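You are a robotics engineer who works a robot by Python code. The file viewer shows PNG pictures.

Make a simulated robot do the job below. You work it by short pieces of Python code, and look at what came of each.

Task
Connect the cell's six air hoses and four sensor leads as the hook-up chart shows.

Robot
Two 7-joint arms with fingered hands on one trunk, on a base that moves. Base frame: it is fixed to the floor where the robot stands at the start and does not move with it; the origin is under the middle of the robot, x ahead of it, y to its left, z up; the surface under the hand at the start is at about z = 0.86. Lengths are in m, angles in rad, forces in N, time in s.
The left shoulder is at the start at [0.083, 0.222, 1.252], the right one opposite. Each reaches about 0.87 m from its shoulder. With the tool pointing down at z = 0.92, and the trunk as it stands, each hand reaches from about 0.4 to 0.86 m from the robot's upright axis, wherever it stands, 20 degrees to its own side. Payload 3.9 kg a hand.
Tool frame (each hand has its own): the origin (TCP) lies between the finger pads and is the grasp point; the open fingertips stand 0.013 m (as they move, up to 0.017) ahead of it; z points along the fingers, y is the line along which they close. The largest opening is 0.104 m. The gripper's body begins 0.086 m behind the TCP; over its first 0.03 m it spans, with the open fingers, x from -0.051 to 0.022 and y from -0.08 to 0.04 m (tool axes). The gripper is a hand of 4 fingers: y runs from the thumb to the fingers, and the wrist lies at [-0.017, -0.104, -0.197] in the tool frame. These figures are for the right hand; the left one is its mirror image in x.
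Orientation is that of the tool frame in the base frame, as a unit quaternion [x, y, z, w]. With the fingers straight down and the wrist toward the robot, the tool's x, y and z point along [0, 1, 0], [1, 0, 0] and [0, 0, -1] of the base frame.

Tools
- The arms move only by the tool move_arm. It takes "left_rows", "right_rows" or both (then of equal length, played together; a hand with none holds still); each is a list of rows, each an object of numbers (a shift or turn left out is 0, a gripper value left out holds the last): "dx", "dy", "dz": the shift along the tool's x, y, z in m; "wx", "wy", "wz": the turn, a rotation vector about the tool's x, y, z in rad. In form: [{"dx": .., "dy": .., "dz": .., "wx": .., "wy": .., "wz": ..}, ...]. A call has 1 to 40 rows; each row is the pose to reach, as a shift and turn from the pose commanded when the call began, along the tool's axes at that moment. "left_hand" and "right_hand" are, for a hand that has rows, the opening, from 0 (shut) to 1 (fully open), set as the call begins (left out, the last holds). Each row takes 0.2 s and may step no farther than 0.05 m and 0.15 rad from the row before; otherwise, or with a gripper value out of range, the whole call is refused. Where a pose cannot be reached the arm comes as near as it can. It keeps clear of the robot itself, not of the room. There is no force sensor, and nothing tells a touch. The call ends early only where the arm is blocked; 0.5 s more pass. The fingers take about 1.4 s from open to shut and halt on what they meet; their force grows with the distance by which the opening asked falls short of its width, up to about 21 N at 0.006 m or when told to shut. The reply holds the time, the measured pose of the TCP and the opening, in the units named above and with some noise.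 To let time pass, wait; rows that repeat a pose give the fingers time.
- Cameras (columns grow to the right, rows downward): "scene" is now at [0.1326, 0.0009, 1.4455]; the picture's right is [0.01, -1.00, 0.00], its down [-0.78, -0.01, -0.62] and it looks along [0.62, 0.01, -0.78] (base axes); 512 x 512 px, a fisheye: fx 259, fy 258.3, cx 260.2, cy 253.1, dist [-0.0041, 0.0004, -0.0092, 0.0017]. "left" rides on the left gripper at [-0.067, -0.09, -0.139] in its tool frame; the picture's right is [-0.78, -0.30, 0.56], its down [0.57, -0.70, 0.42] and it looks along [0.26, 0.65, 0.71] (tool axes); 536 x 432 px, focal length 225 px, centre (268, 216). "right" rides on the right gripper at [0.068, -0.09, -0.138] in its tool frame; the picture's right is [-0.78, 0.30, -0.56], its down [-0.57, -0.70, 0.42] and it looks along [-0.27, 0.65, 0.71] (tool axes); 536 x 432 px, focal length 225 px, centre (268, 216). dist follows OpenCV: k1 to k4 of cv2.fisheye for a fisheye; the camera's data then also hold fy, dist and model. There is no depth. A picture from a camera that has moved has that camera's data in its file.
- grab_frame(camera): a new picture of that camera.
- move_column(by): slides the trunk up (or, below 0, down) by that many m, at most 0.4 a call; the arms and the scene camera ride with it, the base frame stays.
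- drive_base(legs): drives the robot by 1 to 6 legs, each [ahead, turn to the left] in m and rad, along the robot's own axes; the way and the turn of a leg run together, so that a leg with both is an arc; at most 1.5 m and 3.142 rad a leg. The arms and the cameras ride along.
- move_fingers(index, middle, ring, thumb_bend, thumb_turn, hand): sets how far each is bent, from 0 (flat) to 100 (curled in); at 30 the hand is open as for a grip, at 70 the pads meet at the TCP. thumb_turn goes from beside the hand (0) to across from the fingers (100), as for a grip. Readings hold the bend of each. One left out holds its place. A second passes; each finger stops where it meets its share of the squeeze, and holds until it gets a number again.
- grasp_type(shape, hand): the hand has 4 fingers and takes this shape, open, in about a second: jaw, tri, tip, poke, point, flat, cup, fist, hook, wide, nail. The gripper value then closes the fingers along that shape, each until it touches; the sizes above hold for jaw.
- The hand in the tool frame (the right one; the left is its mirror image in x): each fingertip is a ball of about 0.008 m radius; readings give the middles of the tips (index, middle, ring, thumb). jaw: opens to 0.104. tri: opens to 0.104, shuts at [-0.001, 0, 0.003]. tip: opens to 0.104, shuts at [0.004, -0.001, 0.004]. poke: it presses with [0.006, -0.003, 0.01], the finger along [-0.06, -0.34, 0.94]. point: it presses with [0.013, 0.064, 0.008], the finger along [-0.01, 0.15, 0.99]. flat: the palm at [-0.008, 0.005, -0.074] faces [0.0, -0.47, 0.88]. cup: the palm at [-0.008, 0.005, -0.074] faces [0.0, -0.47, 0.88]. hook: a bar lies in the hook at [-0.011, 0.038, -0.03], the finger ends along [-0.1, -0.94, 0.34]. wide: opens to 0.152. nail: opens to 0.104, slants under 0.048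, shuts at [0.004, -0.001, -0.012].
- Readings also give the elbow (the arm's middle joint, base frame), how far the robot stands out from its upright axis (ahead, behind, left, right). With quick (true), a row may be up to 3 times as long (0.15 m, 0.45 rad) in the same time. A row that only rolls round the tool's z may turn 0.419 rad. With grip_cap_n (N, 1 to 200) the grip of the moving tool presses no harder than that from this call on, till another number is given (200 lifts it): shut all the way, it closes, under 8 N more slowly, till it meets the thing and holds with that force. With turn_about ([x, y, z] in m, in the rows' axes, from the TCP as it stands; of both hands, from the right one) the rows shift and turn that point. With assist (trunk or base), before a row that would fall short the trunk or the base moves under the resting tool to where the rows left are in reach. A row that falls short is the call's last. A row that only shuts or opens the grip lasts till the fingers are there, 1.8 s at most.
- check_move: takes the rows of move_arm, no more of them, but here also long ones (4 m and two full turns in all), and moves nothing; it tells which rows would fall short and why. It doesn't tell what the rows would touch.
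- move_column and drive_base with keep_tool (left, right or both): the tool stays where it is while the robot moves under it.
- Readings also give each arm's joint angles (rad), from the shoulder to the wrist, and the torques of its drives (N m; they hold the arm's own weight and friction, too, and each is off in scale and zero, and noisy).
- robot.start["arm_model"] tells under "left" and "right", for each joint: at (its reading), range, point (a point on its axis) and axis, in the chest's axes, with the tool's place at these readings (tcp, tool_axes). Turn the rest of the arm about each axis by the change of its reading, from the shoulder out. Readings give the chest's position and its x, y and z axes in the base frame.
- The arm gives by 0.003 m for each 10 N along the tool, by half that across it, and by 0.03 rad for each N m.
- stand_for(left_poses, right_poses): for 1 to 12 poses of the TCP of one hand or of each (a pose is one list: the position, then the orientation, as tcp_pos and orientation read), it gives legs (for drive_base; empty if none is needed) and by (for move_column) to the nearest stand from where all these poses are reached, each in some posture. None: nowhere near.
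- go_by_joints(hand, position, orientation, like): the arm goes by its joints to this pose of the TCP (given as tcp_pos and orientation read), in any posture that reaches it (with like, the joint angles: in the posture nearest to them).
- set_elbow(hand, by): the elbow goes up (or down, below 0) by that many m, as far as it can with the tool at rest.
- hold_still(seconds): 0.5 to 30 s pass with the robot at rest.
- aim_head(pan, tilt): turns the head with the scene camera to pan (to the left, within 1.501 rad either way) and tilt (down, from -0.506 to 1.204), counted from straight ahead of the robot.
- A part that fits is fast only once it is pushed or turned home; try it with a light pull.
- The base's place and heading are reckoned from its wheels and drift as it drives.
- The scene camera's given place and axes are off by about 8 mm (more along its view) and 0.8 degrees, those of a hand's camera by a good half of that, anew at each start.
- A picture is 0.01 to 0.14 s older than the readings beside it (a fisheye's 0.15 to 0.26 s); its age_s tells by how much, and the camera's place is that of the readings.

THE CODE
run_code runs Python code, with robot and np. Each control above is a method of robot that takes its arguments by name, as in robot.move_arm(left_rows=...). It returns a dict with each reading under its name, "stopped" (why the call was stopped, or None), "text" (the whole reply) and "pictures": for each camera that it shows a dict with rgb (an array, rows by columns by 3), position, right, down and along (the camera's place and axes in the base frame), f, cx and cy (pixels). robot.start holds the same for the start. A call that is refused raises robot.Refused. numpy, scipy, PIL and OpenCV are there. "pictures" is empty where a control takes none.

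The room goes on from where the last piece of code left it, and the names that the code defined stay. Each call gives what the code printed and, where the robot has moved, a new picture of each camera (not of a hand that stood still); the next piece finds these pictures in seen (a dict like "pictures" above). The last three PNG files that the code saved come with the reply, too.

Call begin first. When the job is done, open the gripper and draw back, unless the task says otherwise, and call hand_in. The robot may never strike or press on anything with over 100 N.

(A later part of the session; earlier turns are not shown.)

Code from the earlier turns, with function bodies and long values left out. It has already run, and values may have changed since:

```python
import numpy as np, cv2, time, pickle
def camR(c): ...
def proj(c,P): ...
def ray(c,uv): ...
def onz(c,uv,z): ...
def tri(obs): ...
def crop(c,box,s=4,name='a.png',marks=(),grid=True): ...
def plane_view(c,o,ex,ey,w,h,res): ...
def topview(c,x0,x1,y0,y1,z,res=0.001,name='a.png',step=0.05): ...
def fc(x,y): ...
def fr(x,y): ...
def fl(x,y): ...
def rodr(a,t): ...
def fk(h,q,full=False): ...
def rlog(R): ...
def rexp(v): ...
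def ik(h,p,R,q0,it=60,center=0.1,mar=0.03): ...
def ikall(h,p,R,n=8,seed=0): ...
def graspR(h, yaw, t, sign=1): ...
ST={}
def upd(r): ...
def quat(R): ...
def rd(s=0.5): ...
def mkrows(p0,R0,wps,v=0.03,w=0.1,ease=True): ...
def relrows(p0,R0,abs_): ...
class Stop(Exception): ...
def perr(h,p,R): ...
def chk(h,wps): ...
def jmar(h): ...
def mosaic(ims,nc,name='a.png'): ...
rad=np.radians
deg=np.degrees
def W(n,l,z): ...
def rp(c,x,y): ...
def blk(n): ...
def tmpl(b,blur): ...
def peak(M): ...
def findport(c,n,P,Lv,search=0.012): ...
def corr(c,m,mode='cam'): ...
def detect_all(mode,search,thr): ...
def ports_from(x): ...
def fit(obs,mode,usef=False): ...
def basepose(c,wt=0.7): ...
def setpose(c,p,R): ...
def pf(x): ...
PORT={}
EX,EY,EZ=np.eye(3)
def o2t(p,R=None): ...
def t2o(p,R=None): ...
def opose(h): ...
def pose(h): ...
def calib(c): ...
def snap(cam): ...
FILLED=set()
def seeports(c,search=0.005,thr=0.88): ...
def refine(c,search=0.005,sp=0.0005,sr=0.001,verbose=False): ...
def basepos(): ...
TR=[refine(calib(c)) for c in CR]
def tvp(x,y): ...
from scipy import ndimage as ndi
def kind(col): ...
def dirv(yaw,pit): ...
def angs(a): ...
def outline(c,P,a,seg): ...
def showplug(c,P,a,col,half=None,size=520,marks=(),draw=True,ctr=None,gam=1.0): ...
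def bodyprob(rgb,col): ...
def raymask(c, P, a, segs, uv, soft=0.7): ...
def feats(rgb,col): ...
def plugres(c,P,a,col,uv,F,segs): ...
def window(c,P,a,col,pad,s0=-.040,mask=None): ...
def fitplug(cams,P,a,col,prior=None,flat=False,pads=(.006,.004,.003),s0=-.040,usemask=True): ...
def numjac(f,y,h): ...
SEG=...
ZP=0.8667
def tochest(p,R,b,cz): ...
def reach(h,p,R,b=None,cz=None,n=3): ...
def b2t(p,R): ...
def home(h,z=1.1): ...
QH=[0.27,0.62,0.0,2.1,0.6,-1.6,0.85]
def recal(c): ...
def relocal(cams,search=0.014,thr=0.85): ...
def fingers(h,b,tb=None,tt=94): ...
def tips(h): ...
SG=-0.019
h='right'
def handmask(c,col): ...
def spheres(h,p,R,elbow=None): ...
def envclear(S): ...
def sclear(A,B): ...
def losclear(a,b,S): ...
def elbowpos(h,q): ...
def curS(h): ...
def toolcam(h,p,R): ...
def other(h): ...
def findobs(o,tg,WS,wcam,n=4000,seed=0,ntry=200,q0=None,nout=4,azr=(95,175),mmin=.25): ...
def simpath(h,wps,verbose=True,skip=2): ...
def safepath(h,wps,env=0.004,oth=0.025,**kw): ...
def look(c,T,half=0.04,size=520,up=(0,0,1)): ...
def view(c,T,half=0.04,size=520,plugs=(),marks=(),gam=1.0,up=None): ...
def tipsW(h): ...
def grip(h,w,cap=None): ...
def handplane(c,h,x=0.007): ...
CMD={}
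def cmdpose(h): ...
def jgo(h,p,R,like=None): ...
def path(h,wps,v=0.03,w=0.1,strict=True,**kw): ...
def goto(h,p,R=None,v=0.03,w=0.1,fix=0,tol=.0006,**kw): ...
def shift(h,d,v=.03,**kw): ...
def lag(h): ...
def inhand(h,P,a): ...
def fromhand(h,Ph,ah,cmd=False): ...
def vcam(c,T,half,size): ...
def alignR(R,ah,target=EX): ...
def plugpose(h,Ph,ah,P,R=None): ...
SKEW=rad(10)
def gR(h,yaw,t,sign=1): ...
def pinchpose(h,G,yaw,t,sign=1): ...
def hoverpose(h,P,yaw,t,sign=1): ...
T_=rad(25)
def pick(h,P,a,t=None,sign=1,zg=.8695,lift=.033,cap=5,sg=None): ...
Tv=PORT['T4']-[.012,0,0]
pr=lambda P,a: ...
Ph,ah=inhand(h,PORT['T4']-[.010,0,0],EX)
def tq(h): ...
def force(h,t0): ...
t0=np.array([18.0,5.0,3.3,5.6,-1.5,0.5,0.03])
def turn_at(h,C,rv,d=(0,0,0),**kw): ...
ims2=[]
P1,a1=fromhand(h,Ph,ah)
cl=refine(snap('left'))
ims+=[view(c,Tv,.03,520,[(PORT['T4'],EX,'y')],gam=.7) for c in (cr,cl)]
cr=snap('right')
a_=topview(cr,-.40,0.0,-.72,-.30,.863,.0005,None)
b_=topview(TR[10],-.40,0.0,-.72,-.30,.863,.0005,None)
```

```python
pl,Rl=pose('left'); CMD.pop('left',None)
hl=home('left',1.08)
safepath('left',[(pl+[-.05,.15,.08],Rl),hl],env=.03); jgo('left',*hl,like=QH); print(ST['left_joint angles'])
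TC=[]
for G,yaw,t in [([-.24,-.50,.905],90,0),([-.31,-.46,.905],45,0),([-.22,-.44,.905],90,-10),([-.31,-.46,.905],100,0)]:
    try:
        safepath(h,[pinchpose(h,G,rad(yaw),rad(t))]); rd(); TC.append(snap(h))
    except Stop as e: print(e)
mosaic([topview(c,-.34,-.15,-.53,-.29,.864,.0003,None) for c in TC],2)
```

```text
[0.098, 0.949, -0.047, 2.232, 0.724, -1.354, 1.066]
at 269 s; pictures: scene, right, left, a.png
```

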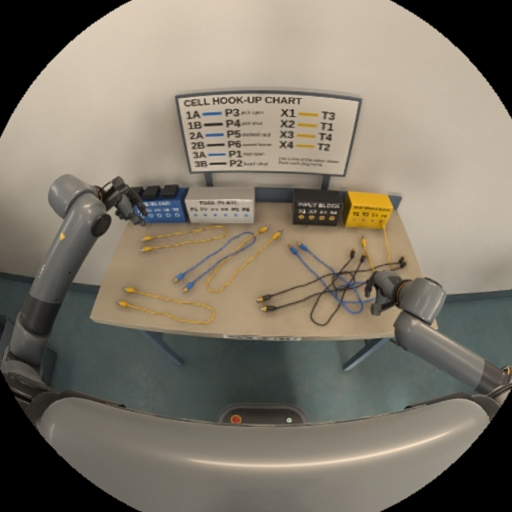

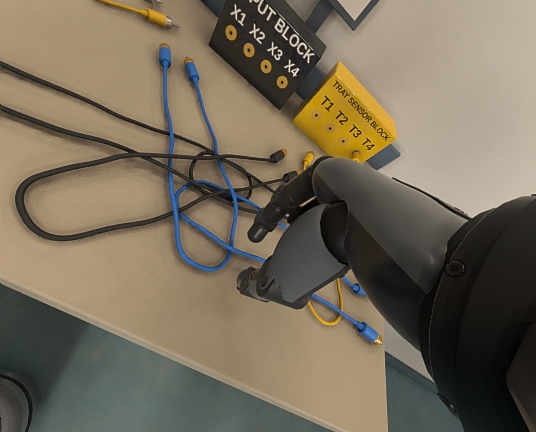

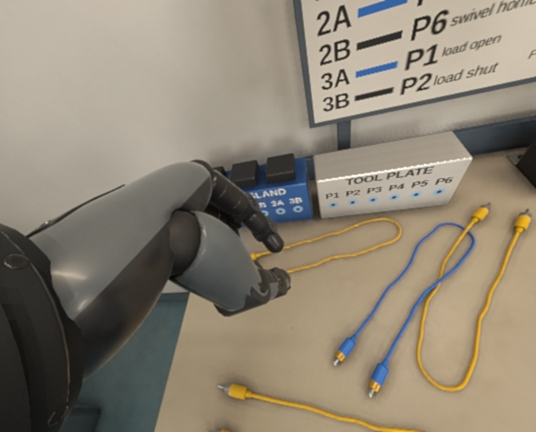

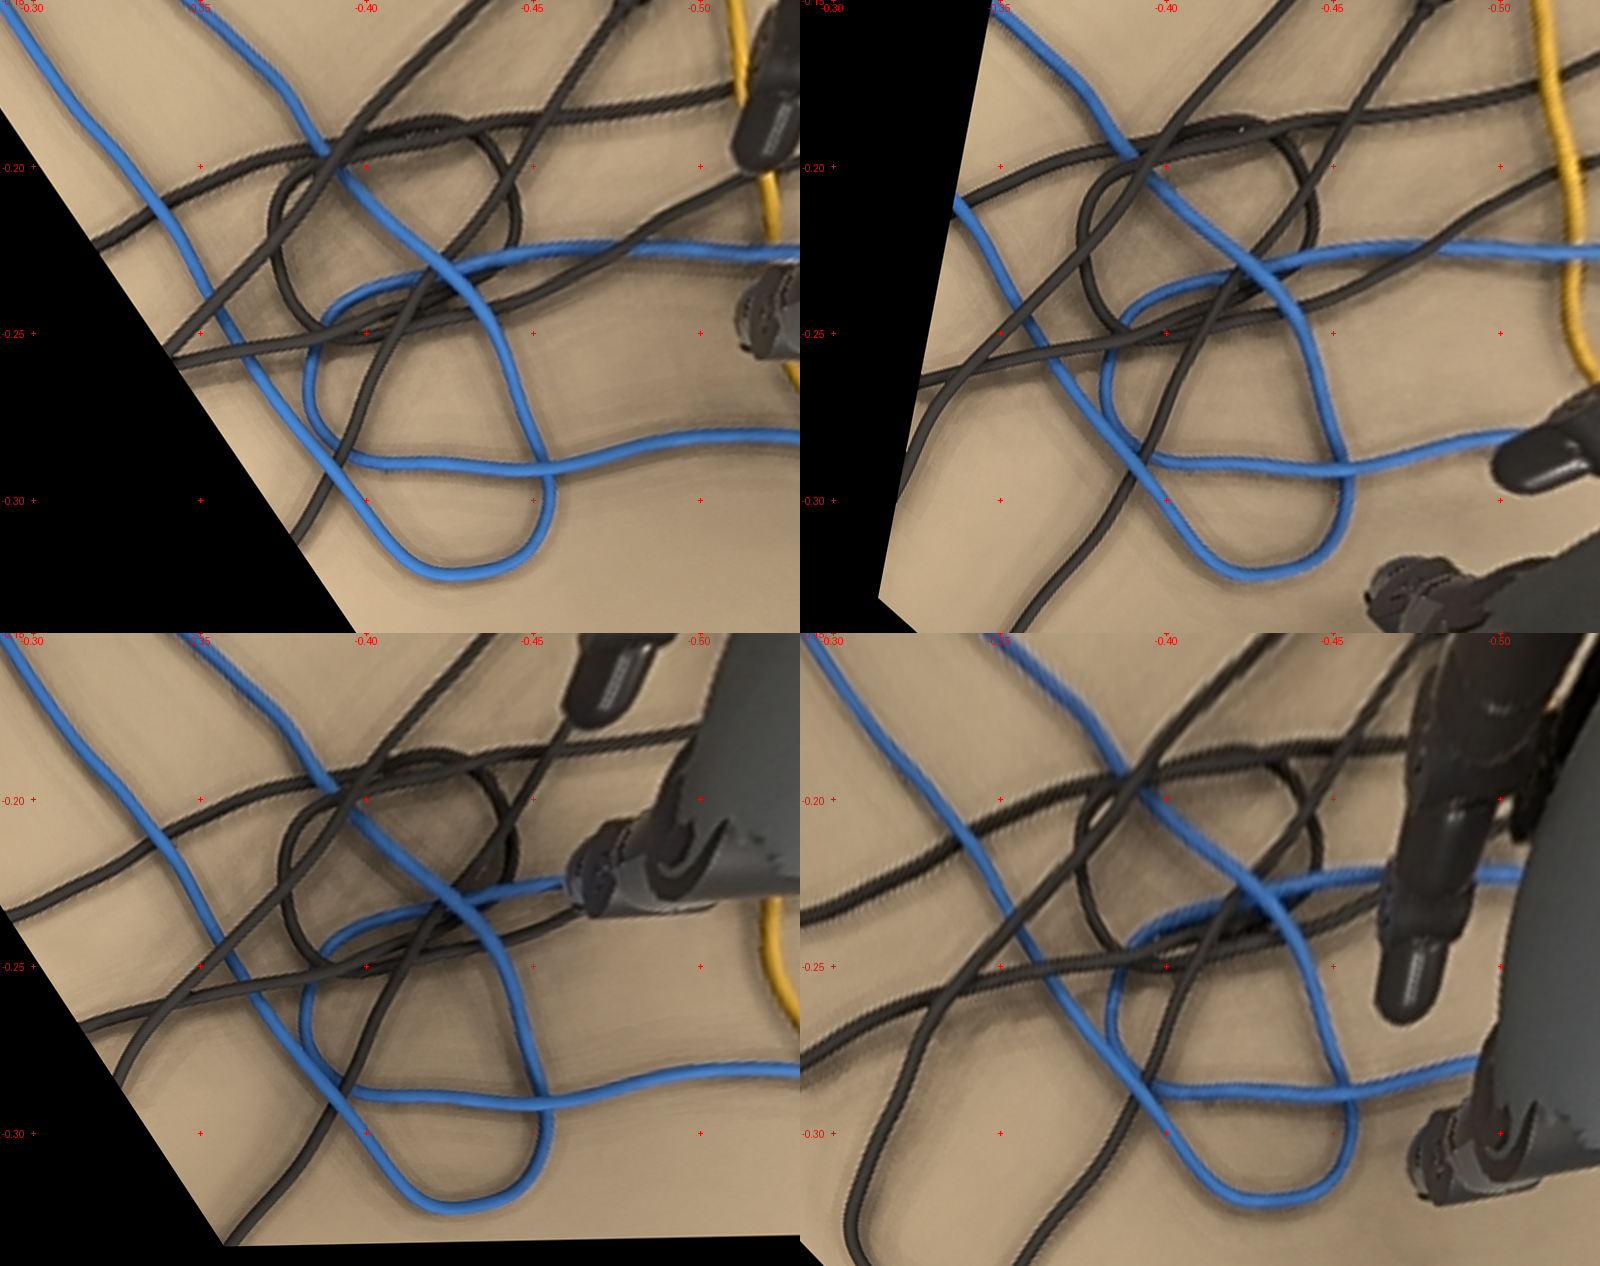

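```python
lib10='''
def feats(rgb,col):
    f=rgb.astype(np.float32); r,g,b=f[...,0],f[...,1],f[...,2]; s=r+g+b+30
    yv=((r+g)/2-b)/s
    if col=='b': return np.clip(((b-r)/s+0.09)/0.36,0,1),np.clip((yv-0.11)/0.15,0,1)
    if col=='y': return np.clip((yv-0.12)/0.17,0,1),None
    return np.clip((118-f.mean(-1))/50,0,1)*np.clip((0.13-yv)/0.06,0,1)*np.clip((0.2-(b-r)/s)/0.1,0,1),np.clip((yv-0.11)/0.15,0,1)
def coarse(c,P,yaw,col,rng=.018,dy=35):
    best=None; res=.0005; k=int(rng/res); hm=handmask(c,col)
    for y in yaw+rad(np.arange(-dy,dy+1,5)):
        a=dirv(y,0); n=np.cross(EZ,a); Wd,Ht=2*k+45,2*k+105
        o=np.r_[P[:2],ZP]+a*(.008+k*res)+n*(.011+k*res)
        I=plane_view(c,o,-n,-a,Wd,Ht,res); F=feats(I,col)
        S,U=np.meshgrid(.008-np.arange(105)*res,.011-np.arange(45)*res,indexing='ij')
        T0=((S<-.008)&(S>-.029)&(abs(U)<.0072))|((S<=-.029)&(S>-.037)&(abs(U)<.0036))|((S<=-.037)&(abs(U)<.002))
        M=cv2.matchTemplate(F[0].astype(np.float32),T0.astype(np.float32),cv2.TM_SQDIFF)
        if F[1] is not None: M=M+1.5*cv2.matchTemplate(F[1].astype(np.float32),((S<0)&(S>=-.008)&(abs(U)<.007)).astype(np.float32),cv2.TM_SQDIFF)
        j,i=np.unravel_index(np.argmin(M),M.shape)
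        if best is None or M[j,i]<best[0]: best=(M[j,i]/1,np.r_[P[:2],ZP]-a*(j-k)*res-n*(i-k)*res,y)
    return best[1],best[2],best[0]/4725
def carry(h,p,R,z=None,v=.03,via=()):
    p0,R0=cmdpose(h); wps=[]
    if z is not None:
        if p0[2]<z-.002: wps.append((np.r_[p0[:2],z],R0))
        wps+=list(via)
        wps.append((np.r_[p[:2],max(z,p[2])],R))
        if p[2]<z: wps.append((p,R))
    else: wps=list(via)+[(p,R)]
    return safepath(h,wps,v=v)
def locate(h,P,yaw,col,t=None,sign=1,z=.95,rng=.018,via=(),dy=35):
    t=T_ if t is None else t; P=np.r_[P[:2],ZP]
    if ST[h+'_gripper_width']<.02 or ST[h+'_gripper_width']>.032: grip(h,.026)
    carry(h,*hoverpose(h,P,yaw,t,sign),z=z,via=via); rd()
    c=snap(h); P1,y1,sc=coarse(c,P,yaw,col,rng,dy)
    P2,a,e=fitplug([c],P1,dirv(y1,0),col,flat=True,pads=(.004,.003))
    print('located',P2[:2],'yaw %.1f'%deg(angs(a)[0]),'coarse %.3f fit %.3f moved %.1f mm'%(sc,e,1000*np.linalg.norm(P2-P1)))
    IM.append(view(c,P2-a*.012,.045,400,[(P2,a,col)]))
    return P2,a,(sc<.12 and np.linalg.norm(P2-P1)<.003)
def edgefit(c,P,a,col,free='syw',rng=(.004,.004,10),h=None,pri=1.):
    # search along the axis (s), across it level (y) and in yaw about the pinch (w)
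    uv0=proj(c,P)[0]; x0,y0=(uv0-45).astype(int); sub=c['rgb'][max(y0,0):y0+90,max(x0,0):x0+90].astype(np.float32); x0=max(x0,0);y0=max(y0,0)
    sub=cv2.GaussianBlur(np.sqrt(sub+8)*16,(0,0),.55); gx=cv2.Sobel(sub,cv2.CV_32F,1,0)/8; gy=cv2.Sobel(sub,cv2.CV_32F,0,1)/8
    sg=SEG[kind(col)]; Lp,rp=sg[0][1],sg[0][2]; rb=.0067; n0=np.cross(EZ,a); n0/=np.linalg.norm(n0)
    def pp(x):
        aa=rexp(EZ*x[2])@a; return P+a*(SG+x[0])+n0*x[1]-aa*SG,aa
    def score(x):
        Q,aa=pp(x); v=c['position']-Q; n=np.cross(aa,v); n/=np.linalg.norm(n); u=np.cross(n,aa)
        pts=[];nr=[];w=[]
        for sd in (1,-1):
            for s in np.linspace(-.012,-.001,8): pts.append(Q+aa*s+sd*n*rb); nr.append(n); w.append(1)
            for s in np.linspace(.002,Lp-.0025,6): pts.append(Q+aa*s+sd*n*rp); nr.append(n); w.append(.7)
        sf=1 if v@aa<0 else -1
        for t in np.linspace(-1,1,7): pts.append(Q+aa*-.008+rb*(np.sin(t)*n+np.cos(t)*u)); nr.append(aa); w.append(1)
        for t in (-1.1,-.8,-.55,.55,.8,1.1): pts.append(Q+rb*(np.sin(t)*n+sf*np.cos(t)*u)); nr.append(aa); w.append(.7)
        pts=np.array(pts); U=proj(c,pts); d=proj(c,Q+aa*.001)[0]-proj(c,Q)[0]; d/=np.linalg.norm(d); e=proj(c,Q+n*.001)[0]-proj(c,Q)[0]; e/=np.linalg.norm(e)
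        isn=np.array([q is n for q in nr]); N=np.where(isn[:,None],[-d[1],d[0]],[-e[1],e[0]])
        co=[U[:,1]-y0,U[:,0]-x0]
        G=np.array([ndi.map_coordinates(gx[...,k],co,order=1,mode='nearest')*N[:,0]+ndi.map_coordinates(gy[...,k],co,order=1,mode='nearest')*N[:,1] for k in range(3)])
        return -np.average(np.tanh(np.linalg.norm(G,axis=0)/35),weights=w)+pri*.01*((x[0]/.003)**2+(x[1]/.003)**2+(x[2]/.12)**2)
    from scipy.optimize import minimize
    grid=[(s,y,rad(w)) for s in np.arange(-rng[0],rng[0]+1e-6,.001) for y in np.arange(-rng[1],rng[1]+1e-6,.0008) for w in np.arange(-rng[2],rng[2]+.1,2.5)]
    sc=np.array([score(g) for g in grid]); best=None; S=np.array([.001,.001,.04])
    for i in np.argsort(sc)[:4]:
        x=np.array(grid[i])/S; r=minimize(lambda z:score(z*S),x,method='Nelder-Mead',options=dict(xatol=.03,fatol=1e-4,initial_simplex=np.vstack([x,x+.5*np.eye(3)])))
        if best is None or r.fun<best.fun: best=r
    x=best.x*S; print('edge ds %.1f dy %.1f dyaw %.1f score %.2f'%(x[0]*1000,x[1]*1000,deg(x[2]),-best.fun))
    return pp(x)
def pick(h,P,a,col,t=None,sign=1,zg=.8695,lift=.033,cap=5):
    t=T_ if t is None else t
    yaw=angs(a)[0]; G=P+SG*a; G[2]=zg
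    p,R=pinchpose(h,G,yaw,t,sign)
    safepath(h,[(p+[0,0,.025],R)]); goto(h,p+[0,0,.006],R,v=.008); e=perr(h,p+[0,0,.006],R)[0]; e[2]=0
    goto(h,p+0.7*e,R,v=.003); print('down',(perr(h,p,R)[0]*1000).round(1),end=' ')
    grip(h,0,cap=cap); print('closed',ST[h+'_gripper_width'],end=' ')
    if sign>0:
        c=snap(h); P,a=edgefit(c,P,a,col); IM.append(view(c,P,.028,400,[(P,a,col)],gam=.75))
    H=inhand(h,P,a)
    shift(h,[0,0,lift],v=.008); print('up',ST[h+'_gripper_width'],np.linalg.norm(np.subtract(*tips(h))).round(4))
    c=snap(h); P1,a1=fromhand(h,*H); IM.append(view(c,P1,.028 if sign>0 else .045,400,[(P1,a1,col)],gam=.75))
    return H
def held(h): return np.linalg.norm(np.subtract(*tips(h)))>.0195 and ST[h+'_gripper_width']>.004
def plugat(h,H,P,yaw):
    R=cmdpose(h)[1]; a=R@H[1]; y,pt=angs(a); R=rexp([0,0,yaw])@rexp([0,pt,0])@rexp([0,0,-y])@R
    return np.array(P,float)-R@H[0],R
def setdown(h,H,P,yaw,z=.95,via=(),v=.03):
    p,R=plugat(h,H,np.r_[P[:2],ZP+.0008],yaw)
    carry(h,p+[0,0,.012],R,z=z,via=via,v=v); goto(h,p,R,v=.005); print('held',held(h)); grip(h,.026); shift(h,[0,0,.04],v=.015)
IM=[]
def flush(nc=4,name='a.png'):
    if IM: mosaic(list(IM),min(nc,len(IM)),name)
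    IM.clear()
def overview(name='c.png'):
    c=snap('scene'); topview(c,-.40,0.04,-.72,.35,.864,.001,name); return c
'''
open('lib10.py','w').write(lib10); exec(lib10)
QA=[0.4,0.5,-0.4,1.5,0,-1.4,1.8]
def marg(h,G,yaw,t=None,sign=1):
    q,e,m=ik(h,*tochest(*pinchpose(h,[G[0],G[1],G[2] if len(G)>2 else .87],yaw,T_ if t is None else t,sign),basepos(),ST['chest position'][2]),QA)
    return m if e<1e-3 else 0
for x in [-.12,-.17,-.22,-.27]:
    print(x,['%d: '%(y*100)+'/'.join('%.2f'%marg(hh,(x,y),rad(w)) for hh,w in [('right',0),('left',0),('right',15),('left',15)]) for y in [-.1,-.15,-.2,-.25]])
print('K1a',[(t,round(marg('right',(-.12,-.445),rad(-25),rad(t)),2)) for t in (0,15,25)])
```

```text
-0.12 ['-10: 0.00/0.26/0.20/0.18', '-15: 0.10/0.24/0.26/0.09', '-20: 0.22/0.20/0.31/0.00', '-25: 0.23/0.00/0.35/0.00']
-0.17 ['-10: 0.00/0.22/0.18/0.11', '-15: 0.12/0.17/0.22/0.08', '-20: 0.14/0.14/0.26/0.00', '-25: 0.18/0.10/0.30/0.00']
-0.22 ['-10: 0.05/0.19/0.14/0.07', '-15: 0.06/0.14/0.18/0.03', '-20: 0.10/0.09/0.23/0.00', '-25: 0.15/0.06/0.29/0.00']
-0.27 ['-10: 0.00/0.20/0.11/0.06', '-15: 0.04/0.14/0.16/0.00', '-20: 0.09/0.08/0.22/0.00', '-25: 0.15/0.03/0.29/0.00']
K1a [(0, np.float64(0.12)), (15, np.float64(0.18)), (25, np.float64(0.25))]
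at 269 s; pictures: none, as the robot has not moved
```

```python
def rolled(h,p,R,C,a,roll):
    # roll>0 brings the wrist over toward the hand's own side
    Q=rexp(np.array(a)*roll*(1 if h=='right' else -1)); C=np.array(C,float); return C+Q@(p-C),Q@R
def marg(h,G,yaw,t=None,sign=1,roll=0,q0=None,cz=None):
    G=np.array([G[0],G[1],G[2] if len(G)>2 else .87]); p,R=rolled(h,*pinchpose(h,G,yaw,T_ if t is None else t,sign),G,dirv(yaw,0)*sign,roll)
    q,e,m=ik(h,*tochest(p,R,basepos(),ST['chest position'][2] if cz is None else cz),QA if q0 is None else q0)
    return round(float(m),2) if e<1e-3 else 0
for G in [(-.22,-.15),(-.22,-.2),(-.28,-.17)]:
    print(G,'left',[(w,marg('left',G,rad(w))) for w in (0,-15,-30,-45)])
    for ro in (0,15,30): print('   right roll',ro,[(w,marg('right',G,rad(w),roll=rad(ro))) for w in (0,-15,-30,-45)])
for cz in (1.22,1.25,1.28):
  for ro in (-8,0,10): print(cz,ro,[(n,marg(hh,PORT[n]-[.015,0,0],0,roll=rad(ro),cz=cz),marg(hh,PORT[n]-[.08,0,0],0,roll=rad(ro),cz=cz)) for hh,n in [('right','T3'),('right','X3'),('right','X1'),('left','P6'),('left','P1'),('left','1A')]])
```

```text
(-0.22, -0.15) left [(0, 0.14), (-15, 0.28), (-30, 0.4), (-45, 0.53)]
   right roll 0 [(0, 0.06), (-15, 0), (-30, 0), (-45, 0)]
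   right roll 15 [(0, 0.16), (-15, 0.03), (-30, 0), (-45, 0)]
   right roll 30 [(0, 0.26), (-15, 0.05), (-30, 0), (-45, 0)]
(-0.22, -0.2) left [(0, 0.09), (-15, 0.22), (-30, 0.34), (-45, 0.46)]
   right roll 0 [(0, 0.1), (-15, 0), (-30, 0), (-45, 0)]
   right roll 15 [(0, 0.18), (-15, 0.1), (-30, 0), (-45, 0)]
   right roll 30 [(0, 0.28), (-15, 0.17), (-30, 0), (-45, 0)]
(-0.28, -0.17) left [(0, 0.12), (-15, 0.24), (-30, 0.36), (-45, 0.49)]
   right roll 0 [(0, 0.06), (-15, 0), (-30, 0), (-45, 0)]
   right roll 15 [(0, 0.15), (-15, 0.07), (-30, 0), (-45, 0)]
   right roll 30 [(0, 0.25), (-15, 0.13), (-30, 0), (-45, 0)]
1.22 -8 [('T3', 0.49, 0.42), ('X3', 0.31, 0.21), ('X1', 0.27, 0.14), ('P6', 0.33, 0.13), ('P1', 0.39, 0.3), ('1A', 0.68, 0.57)]
1.22 0 [('T3', 0.47, 0.38), ('X3', 0.31, 0.21), ('X1', 0.28, 0.15), ('P6', 0.32, 0.14), ('P1', 0.39, 0.29), ('1A', 0.66, 0.53)]
1.22 10 [('T3', 0.44, 0.33), ('X3', 0.31, 0.2), ('X1', 0.29, 0.16), ('P6', 0.32, 0.16), ('P1', 0.38, 0.27), ('1A', 0.64, 0.48)]
1.25 -8 [('T3', 0.53, 0.46), ('X3', 0.36, 0.25), ('X1', 0.34, 0.18), ('P6', 0.24, 0.18), ('P1', 0.44, 0.34), ('1A', 0.73, 0.63)]
1.25 0 [('T3', 0.52, 0.43), ('X3', 0.37, 0.25), ('X1', 0.34, 0.2), ('P6', 0.34, 0.19), ('P1', 0.44, 0.34), ('1A', 0.73, 0.59)]
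1.25 10 [('T3', 0.5, 0.39), ('X3', 0.38, 0.26), ('X1', 0.36, 0.22), ('P6', 0.36, 0.22), ('P1', 0.44, 0.32), ('1A', 0.71, 0.55)]
1.28 -8 [('T3', 0.58, 0.5), ('X3', 0.4, 0.3), ('X1', 0.28, 0.23), ('P6', 0, 0.23), ('P1', 0.46, 0.39), ('1A', 0.62, 0.69)]
1.28 0 [('T3', 0.58, 0.49), ('X3', 0.41, 0.31), ('X1', 0.36, 0.25), ('P6', 0.25, 0.25), ('P1', 0.48, 0.39), ('1A', 0.65, 0.66)]
1.28 10 [('T3', 0.57, 0.46), ('X3', 0.44, 0.32), ('X1', 0.39, 0.28), ('P6', 0.36, 0.28), ('P1', 0.51, 0.39), ('1A', 0.65, 0.62)]
at 269 s; pictures: none, as the robot has not moved
```

```python
def setdown(h,H,P,yaw,z=.95,via=(),v=.03,roll=0):
    P=np.r_[P[:2],ZP+.0008+.014*abs(np.sin(roll))]
    p,R=plugat(h,H,P,yaw); p,R=rolled(h,p,R,P,dirv(yaw,0),roll)
    carry(h,p+[0,0,.012],R,z=z,via=via,v=v); goto(h,p,R,v=.005); print('held',held(h)); grip(h,.026); shift(h,[0,0,.04],v=.015)
P,a,ok=locate('right',[-.108,-.448],rad(-25),'k',z=.95); print(ok,ST['right_joint angles'])
flush()
```

```text
located [-0.1058 -0.4587] yaw -21.6 coarse 0.130 fit 0.186 moved 1.9 mm
False [0.454, -0.075, -0.246, 1.279, -0.6, -1.976, 2.562]
at 275 s; pictures: scene, right, a.png
```

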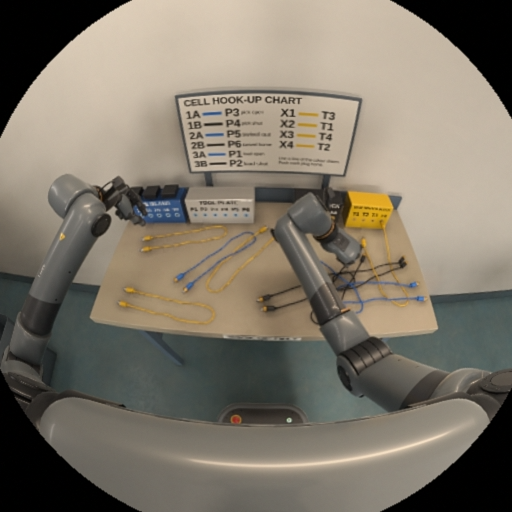

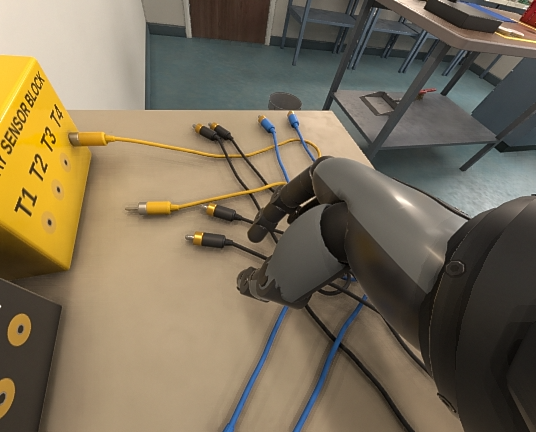

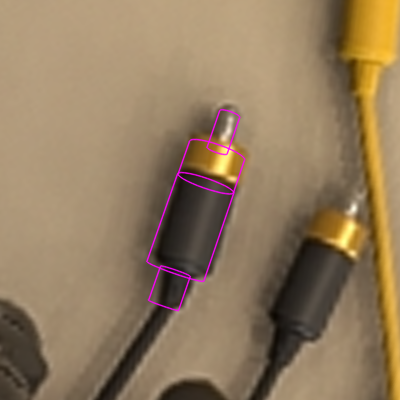

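```python
grip('right',.022)
H=pick('right',P+a*.0008,a,'k'); print(H,held('right'))
flush()
```

```text
down [ 0.4 -0.4 -0.8] closed 0.0062 edge ds -0.6 dy 0.2 dyaw 1.5 score 0.54
up 0.0059 0.0242
(array([ 0.0192, -0.0053,  0.0162]), array([ 0.8875, -0.184 ,  0.4224])) True
at 281 s; pictures: scene, right, a.png
```

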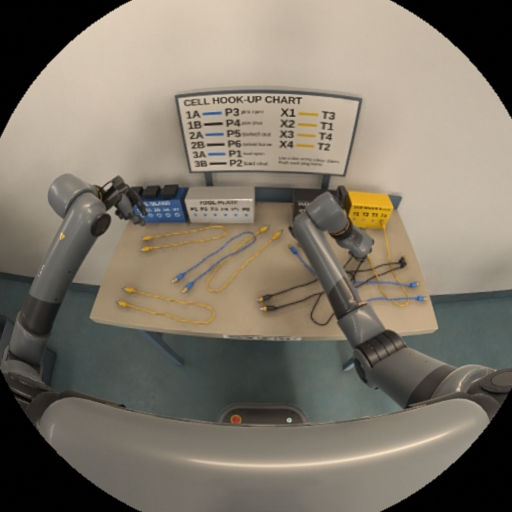

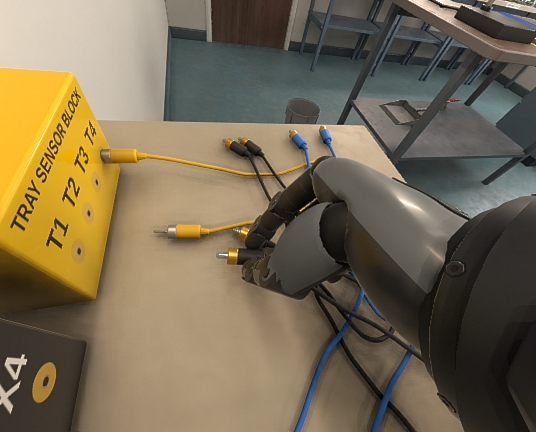

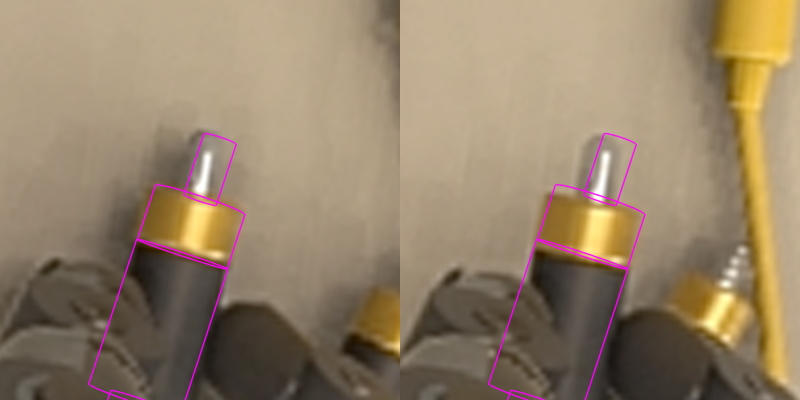

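```python
h='right'; c=snap(h); P1,a1=fromhand(h,*H)
def pre(P,a,h,dyaw=7):
    s=1 if h=='right' else -1; aa=rexp(EZ*rad(dyaw)*s)@a; return P+a*SG-aa*SG,aa
for dyw,pri in [(0,0),(7,.5),(7,0)]:
    t0=time.time(); P2,a2=edgefit(c,*pre(P1,a1,h,dyw),'k',pri=pri); print(inhand(h,P2,a2),time.time()-t0); IM.append(view(c,P1,.022,500,[(P2,a2,'k')],gam=.75))
H=inhand(h,P2,a2); flush()
p0,R0=cmdpose(h)
mid=plugat(h,H,[-.2,-.36,1.0],rad(10))
setdown(h,H,[-.195,-.15],rad(0),z=1.0,via=[mid],roll=rad(12)); print(ST['right_joint angles'])
safepath(h,[home(h,1.05)]); overview()
```

```text
edge ds -0.3 dy -2.3 dyaw 11.6 score 0.69
(array([ 0.0183, -0.0066,  0.0159]), array([ 0.8296, -0.3772,  0.4116])) 0.4394509792327881
edge ds -0.6 dy -2.0 dyaw 3.8 score 0.69
(array([ 0.0183, -0.0066,  0.0159]), array([ 0.8348, -0.3642,  0.4129])) 0.41716670989990234
edge ds -0.5 dy -2.3 dyaw 4.6 score 0.69
(array([ 0.0184, -0.0066,  0.0159]), array([ 0.8294, -0.3778,  0.4116])) 0.41145873069763184
sim right: env 0.035 other 0.054 jmar 0.03 err 0.0854 [ 0.44 -0.37 -0.61  1.17 -0.44 -1.97  2.87]
right hand would fall short: row 2, 3, 4, 5 (row 2: the arm would meet the robot's body; short by 0.075 m and 0.175 rad; another posture of the arm reaches the last pose; with assist the robot looks for a place from which the rows are in reach)
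Traceback (most recent call last):
  File "code57", line 9, in <module>
    setdown(h,H,[-.195,-.15],rad(0),z=1.0,via=[mid],roll=rad(12)); print(ST['right_joint angles'])
    ~~~~~~~^^^^^^^^^^^^^^^^^^^^^^^^^^^^^^^^^^^^^^^^^^^^^^^^^^^^^^
  File "code55", line 4, in setdown
    carry(h,p+[0,0,.012],R,z=z,via=via,v=v); goto(h,p,R,v=.005); print('held',held(h)); grip(h,.026); shift(h,[0,0,.04],v=.015)
    ~~~~~^^^^^^^^^^^^^^^^^^^^^^^^^^^^^^^^^^
  File "code30", line 11, in safepath
    simpath(h,wps); print(t); raise Stop('path refused')
                              ^^^^^^^^^^^^^^^^^^^^^^^^^^
Stop: path refused
at 281 s; pictures: scene, a.png
```

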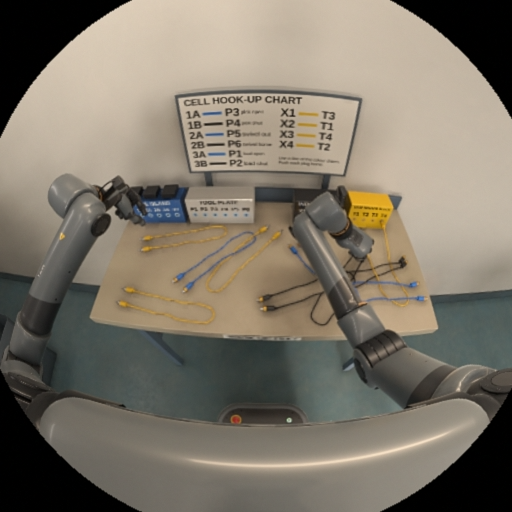

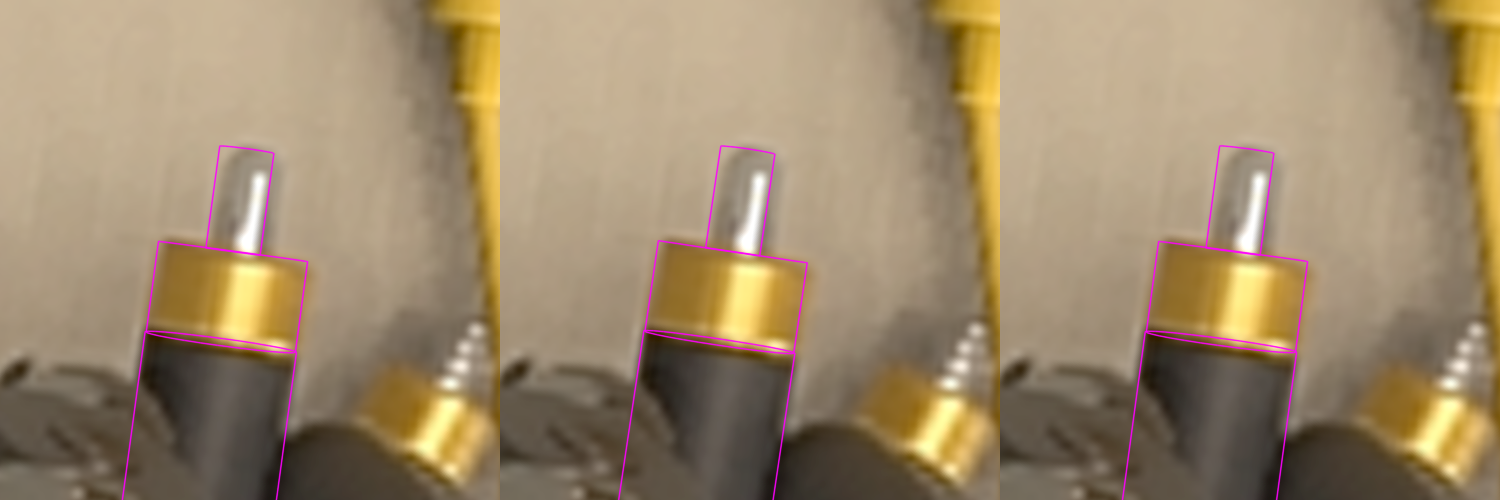

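```python
QB=[1.5,0.4,-1.8,1.1,-2.0,1.3,-0.5]
sk=SKEW; SKEW=rad(20)
for cz in (1.2,1.28):
  print('cz',cz)
  for G in [(-.22,-.15),(-.2,-.22),(-.12,-.3),(-.12,-.45),(-.15,-.6),(-.28,-.2)]:
    print(G,'A',[marg('right',G,rad(w),cz=cz) for w in (-40,-20,0,30,60,90,120)],'B',[marg('right',G,rad(w),q0=QB,cz=cz) for w in (-40,-20,0,30,60,90,120)])
  for q0 in (QA,QB): print([(n,marg(hh,PORT[n]-[.015,0,0],0,q0=q0,cz=cz),marg(hh,PORT[n]-[.08,0,0],0,q0=q0,cz=cz)) for hh,n in [('right','T3'),('right','X3'),('right','X1'),('left','P6'),('left','P1'),('left','1A')]])
SKEW=sk
```

```text
cz 1.2
(-0.22, -0.15) A [0, 0, 0, 0.08, 0.29, 0.54, 0.55] B [0.23, 0.34, 0.45, 0.61, 0.71, 0.59, 0.82]
(-0.2, -0.22) A [0, 0, 0, 0.14, 0.35, 0.48, 0.53] B [0.31, 0.4, 0.49, 0.64, 0.67, 0.59, 0.82]
(-0.12, -0.3) A [0, 0, 0.07, 0.26, 0.48, 0.67, 0.8] B [0.27, 0.4, 0.52, 0.71, 0.66, 0.84, 0.24]
(-0.12, -0.45) A [0.07, 0.11, 0.2, 0.37, 0.63, 0.68, 0.89] B [0.38, 0.48, 0.59, 0.7, 0.68, 0.83, 0]
(-0.15, -0.6) A [0.21, 0.26, 0.33, 0.49, 0.65, 0.8, 0.89] B [0.45, 0.56, 0.69, 0.69, 0.9, 0.14, 0]
(-0.28, -0.2) A [0, 0, 0, 0.13, 0.33, 0.31, 0.3] B [0.39, 0.45, 0.51, 0.61, 0.49, 0.39, 0.53]
[('T3', 0.39, 0.3), ('X3', 0.24, 0.12), ('X1', 0.22, 0.07), ('P6', 0.27, 0.07), ('P1', 0.31, 0.2), ('1A', 0.56, 0.43)]
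[('T3', 0.69, 0.64), ('X3', 0.55, 0.53), ('X1', 0.5, 0.49), ('P6', 0.23, 0.48), ('P1', 0.61, 0.58), ('1A', 0.61, 0.8)]
cz 1.28
(-0.22, -0.15) A [0, 0, 0, 0.23, 0.49, 0.72, 0.72] B [0.21, 0.35, 0.46, 0.63, 0.64, 0.43, 0.79]
(-0.2, -0.22) A [0, 0, 0.08, 0.31, 0.55, 0.65, 0.69] B [0.33, 0.42, 0.52, 0.64, 0.53, 0.41, 0.7]
(-0.12, -0.3) A [0, 0.11, 0.21, 0.43, 0.68, 0.84, 0.96] B [0.21, 0.45, 0.58, 0.72, 0.54, 0.69, 0]
(-0.12, -0.45) A [0.15, 0.24, 0.34, 0.56, 0.81, 0.84, 1.05] B [0.44, 0.56, 0.68, 0.61, 0.53, 0, 0.03]
(-0.15, -0.6) A [0.28, 0.37, 0.48, 0.69, 0.82, 0.95, 0.98] B [0.55, 0.66, 0.74, 0.56, 0.79, 0, 0.07]
(-0.28, -0.2) A [0, 0, 0.03, 0.28, 0.52, 0.48, 0.47] B [0.4, 0.46, 0.52, 0.58, 0.54, 0.26, 0.58]
[('T3', 0.53, 0.42), ('X3', 0.38, 0.26), ('X1', 0.25, 0.21), ('P6', 0, 0.22), ('P1', 0.45, 0.33), ('1A', 0.51, 0.59)]
[('T3', 0.71, 0.75), ('X3', 0.51, 0.61), ('X1', 0.13, 0.56), ('P6', 0, 0.55), ('P1', 0.56, 0.67), ('1A', 0.32, 0.89)]
at 281 s; pictures: none, as the robot has not moved
```

```python
P1,a1=fromhand(h,*H)
setdown(h,H,[P1[0]-.01,P1[1]+.015],angs(a1)[0],z=None); K1a=(np.array([P1[0]-.01,P1[1]+.015]),angs(a1)[0])
SKEW=rad(15)
pB,RB=pinchpose(h,[-.2,-.5,1.05],rad(40),T_)
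carry(h,pB,RB,z=1.0)
r=upd(robot.move_column(by=-0.05,keep_tool='both')); print(r['stopped'],ST['chest position'])
qb,e,m=ik(h,*tochest(pB,RB,basepos(),ST['chest position'][2]),QB); print(qb,e,m,ST['right_joint angles'])
jgo(h,pB,RB,like=qb); print(ST['right_joint angles'],jmar(h),ST['right_elbow'])
for G,w in [([-.12,-.45,.88],-20),([-.2,-.17,.88],-20),([-.02,-.294,.9],0),([-.02,-.54,.9],0),([-.2,-.1,.88],90),([-.23,-.65,.88],90)]:
    print(G,w,chk(h,[pinchpose(h,G,rad(w),T_)]).split('\n')[0])
```

```text
held True
None [0.0808, -0.1757, 1.2339]
[ 1.4172  1.7843 -1.443   2.1264 -2.0127  1.187  -1.029 ] 3.97000685015896e-05 0.38691156896625145 [0.251, 0.264, 0.009, 2.236, -0.131, -1.936, 1.295]
[1.381, 1.792, -1.4, 2.128, -2.004, 1.187, -1.044] [1.59 0.77 1.17 0.39 0.86 0.82 1.96] [0.37, -0.5979, 1.3296]
[-0.12, -0.45, 0.88] -20 every row is in reach
[-0.2, -0.17, 0.88] -20 every row is in reach
[-0.02, -0.294, 0.9] 0 every row is in reach
[-0.02, -0.54, 0.9] 0 every row is in reach
[-0.2, -0.1, 0.88] 90 every row is in reach
[-0.23, -0.65, 0.88] 90 right hand would fall short: row 2 (row 2: joint 7 at its end (1 is at the shoulder); short by 0.016 m and 0.052 rad; another posture of the arm reaches the last pose; with assist the robot looks for a place from which the rows are in reach)
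at 296 s; pictures: scene, right
```

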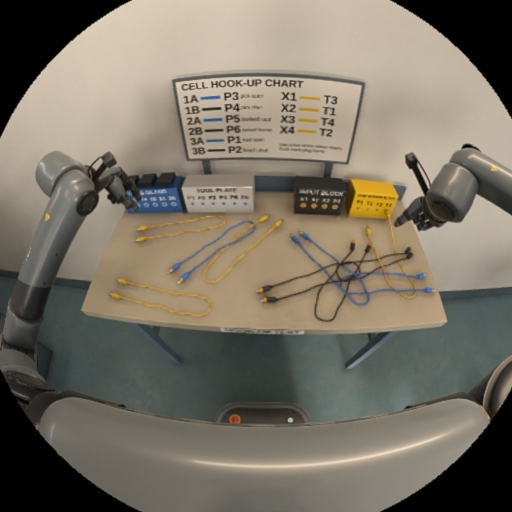

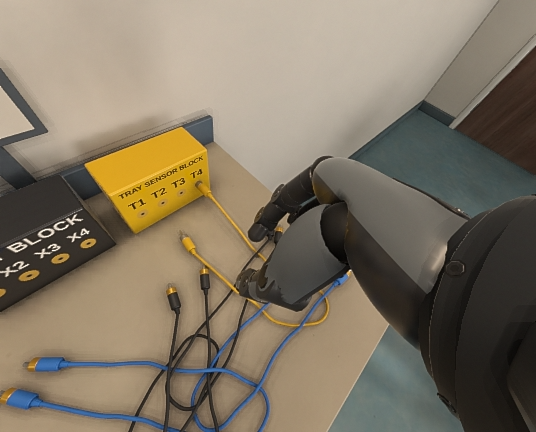

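```python
def measure(h,H,col,show=True,rng=(.004,.0048,12.5),pri=.2):
    c=snap(h); P1,a1=fromhand(h,*H); P2,a2=edgefit(c,P1,a1,col,rng=rng,pri=pri)
    if show: IM.append(view(c,P2,.024,400,[(P2,a2,col)],gam=.75))
    return inhand(h,P2,a2)
def pick(h,P,a,col,t=None,sign=1,zg=.8693,lift=.033,cap=5,w=.023):
    t=T_ if t is None else t
    yaw=angs(a)[0]; G=P+SG*a; G[2]=zg
    p,R=pinchpose(h,G,yaw,t,sign)
    if w: grip(h,w)
    safepath(h,[(p+[0,0,.025],R)]); goto(h,p+[0,0,.006],R,v=.008); e=perr(h,p+[0,0,.006],R)[0]; e[2]=0
    goto(h,p+0.7*e,R,v=.003); print('down',(perr(h,p,R)[0]*1000).round(1),end=' ')
    grip(h,0,cap=cap); print('closed',ST[h+'_gripper_width'],end=' ')
    H=inhand(h,P,a)
    shift(h,[0,0,lift],v=.008); print('up',ST[h+'_gripper_width'],np.linalg.norm(np.subtract(*tips(h))).round(4))
    if sign>0: H=measure(h,H,col); print('H',H)
    else: c=snap(h); P1,a1=fromhand(h,*H); IM.append(view(c,P1,.05,400,[(P1,a1,col)],gam=.75))
    return H
P,a,ok=locate(h,K1a[0],K1a[1],'k',z=.95)
H=pick(h,P,a,'k')
assert held(h)
mid=plugat(h,H,[-.2,-.36,1.0],rad(10))
setdown(h,H,[-.195,-.15],rad(-10),z=1.0,via=[mid]); print(ST['right_joint angles'])
safepath(h,[(pB,RB)]); flush(); overview()
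```

```text
located [-0.1171 -0.4406] yaw -19.4 coarse 0.098 fit 0.168 moved 1.8 mm
down [ 0.   0.4 -0.6] closed 0.0065 up 0.0035 0.0241
edge ds 2.9 dy -0.5 dyaw 10.4 score 0.69
H (array([ 0.0208, -0.01  ,  0.0164]), array([ 0.8136, -0.4088,  0.4135]))
Traceback (most recent call last):
  File "code60", line 20, in <module>
    assert held(h)
           ~~~~^^^
AssertionError
at 306 s; pictures: scene, right
```

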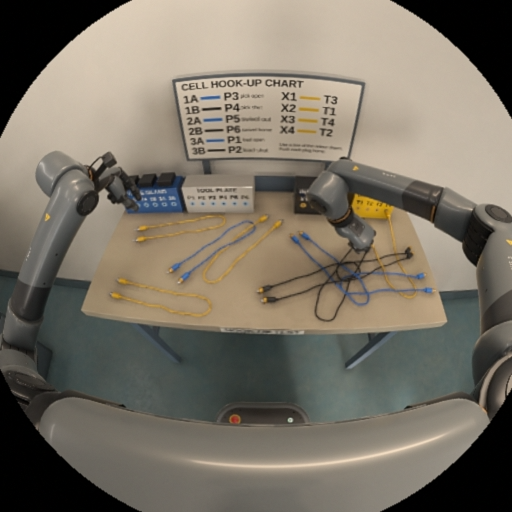

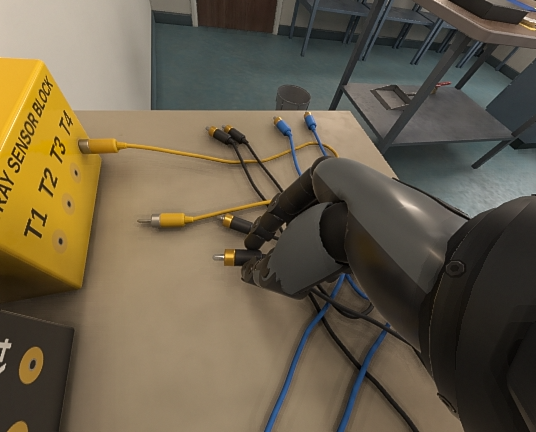

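```python
def held(h): return bool(np.linalg.norm(np.subtract(*tips(h)))>.0195)
print(tips(h))
mid=plugat(h,H,[-.2,-.36,1.0],rad(10))
path(h,[(cmdpose(h)[0]+[-.03,.02,.06],cmdpose(h)[1])],v=.02); H=measure(h,H,'k'); print(H)
setdown(h,H,[-.195,-.15],rad(-5),z=1.0,via=[mid]); print(ST['right_joint angles'])
safepath(h,[(cmdpose(h)[0]+[0,0,.08],cmdpose(h)[1]),(pB,RB)]); flush(); overview()
```

```text
(array([0.0077, 0.0097, 0.0049]), array([-0.0008, -0.0128,  0.0028]))
edge ds -0.4 dy -1.5 dyaw 1.0 score 0.70
(array([ 0.0209, -0.0087,  0.0164]), array([ 0.8058, -0.4252,  0.4121]))
sim right: env 0.031 other 0.023 jmar 0.19 err 0.0000 [ 1.69  0.02 -1.98  0.9  -1.36  1.63  0.27]
every row is in reach
Traceback (most recent call last):
  File "code61", line 5, in <module>
    setdown(h,H,[-.195,-.15],rad(-5),z=1.0,via=[mid]); print(ST['right_joint angles'])
    ~~~~~~~^^^^^^^^^^^^^^^^^^^^^^^^^^^^^^^^^^^^^^^^^^
  File "code55", line 4, in setdown
    carry(h,p+[0,0,.012],R,z=z,via=via,v=v); goto(h,p,R,v=.005); print('held',held(h)); grip(h,.026); shift(h,[0,0,.04],v=.015)
    ~~~~~^^^^^^^^^^^^^^^^^^^^^^^^^^^^^^^^^^
  File "code30", line 11, in safepath
    simpath(h,wps); print(t); raise Stop('path refused')
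                              ^^^^^^^^^^^^^^^^^^^^^^^^^^
Stop: path refused
at 308 s; pictures: scene, right
```

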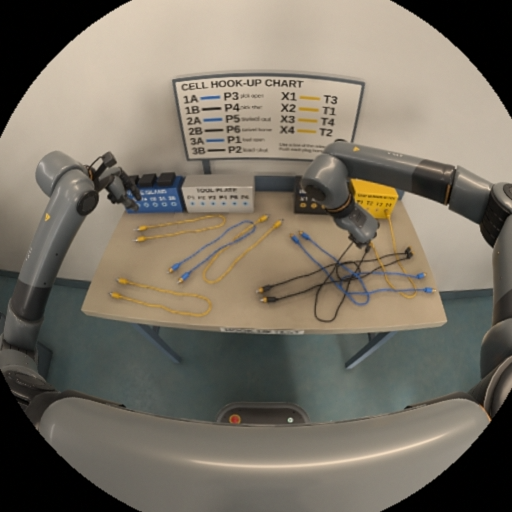

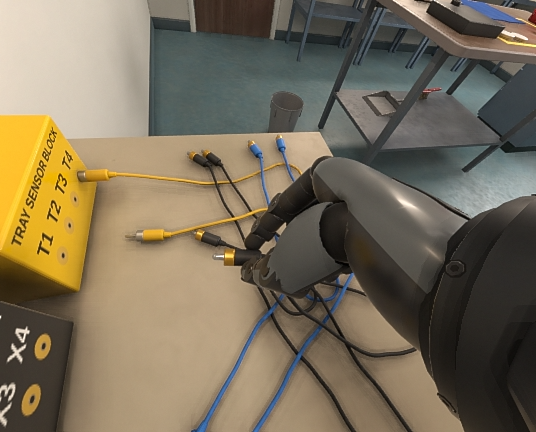

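```python
def park(h):
    return pinchpose(h,[-.2,.27 if h=='left' else -.66,1.05],rad(-40 if h=='left' else 40),T_)
pL,RL=park('left')
qb,e,m=ik('left',*tochest(pL,RL,basepos(),ST['chest position'][2]),QB); print(qb,e,m)
jgo('left',pL,RL,like=qb); print(ST['left_joint angles'])
setdown(h,H,[-.195,-.15],rad(-5),z=1.0,via=[mid]); print(ST['right_joint angles'])
safepath(h,[(cmdpose(h)[0]+[0,0,.08],cmdpose(h)[1]),park(h)]); flush(); overview()
```

```text
[ 1.2511  1.9405 -1.4271  1.835  -1.8095  0.8638 -1.5127] 1.4197944371999271e-05 0.6251321965701748
[1.005, 1.943, -1.178, 1.836, -1.799, 0.866, -1.506]
held True
[1.669, 0.089, -1.834, 0.958, -1.478, 1.728, 0.283]
at 324 s; pictures: scene, right, left, a.png, c.png
```

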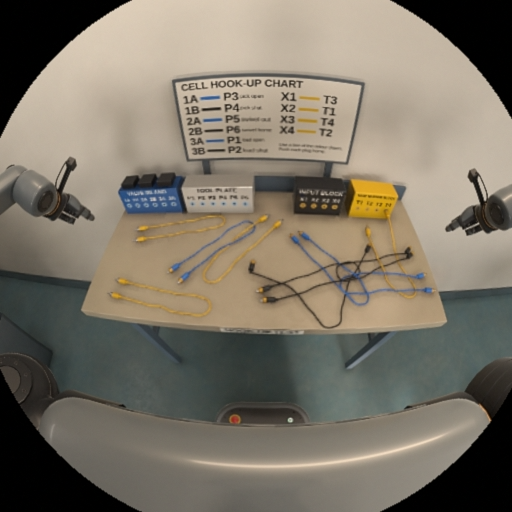

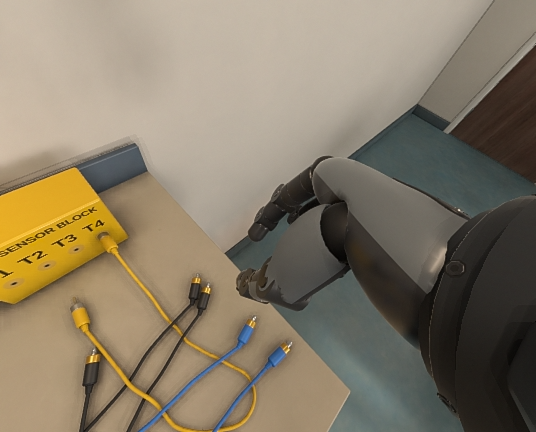

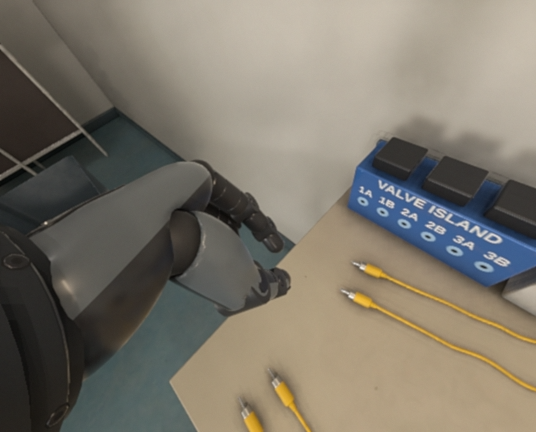

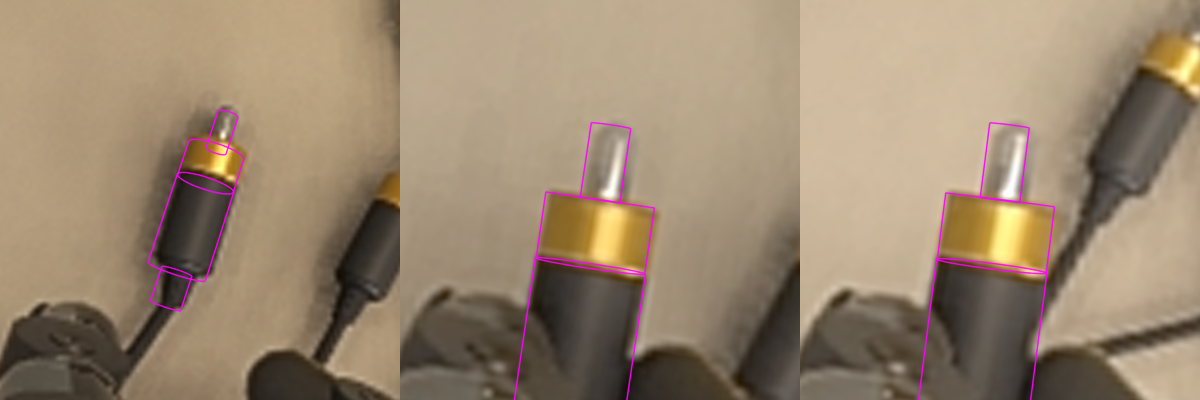

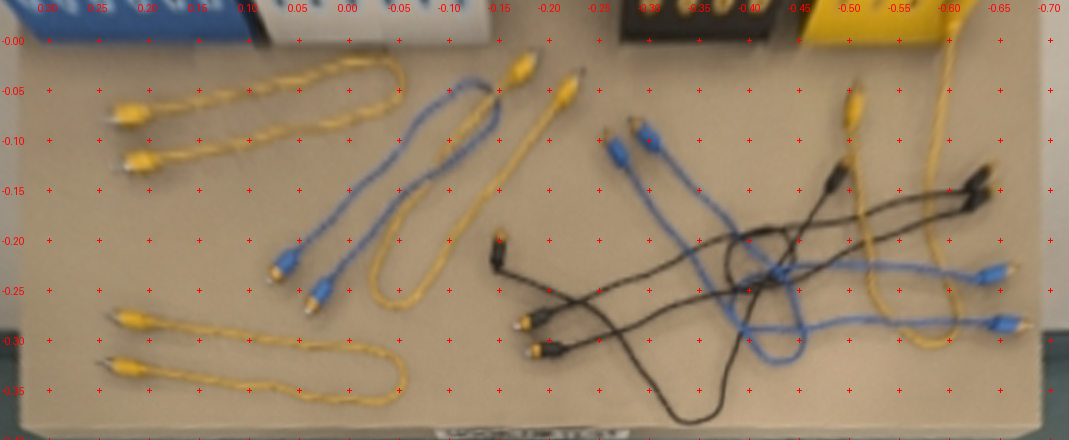

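```python
P,a,ok=locate(h,[-.098,-.260],rad(28),'b',z=.96); assert ok
H=pick(h,P,a,'b'); assert held(h)
setdown(h,H,[-.185,-.215],rad(-5),z=.93)
P,a,ok=locate(h,[-.052,-.505],rad(-4),'y',z=.96)
flush()
```

```text
located [-0.0978 -0.2567] yaw 32.9 coarse 0.055 fit 0.084 moved 1.6 mm
down [-1.4  1.7 -0.9] closed 0.0081 up 0.0068 0.0263
edge ds -0.7 dy -1.2 dyaw -1.0 score 0.59
H (array([ 0.0184, -0.0065,  0.0149]), array([ 0.8791, -0.2238,  0.4209]))
held True
located [-0.0543 -0.5034] yaw -7.0 coarse 0.033 fit 0.082 moved 1.4 mm
at 345 s; pictures: scene, right, a.png
```

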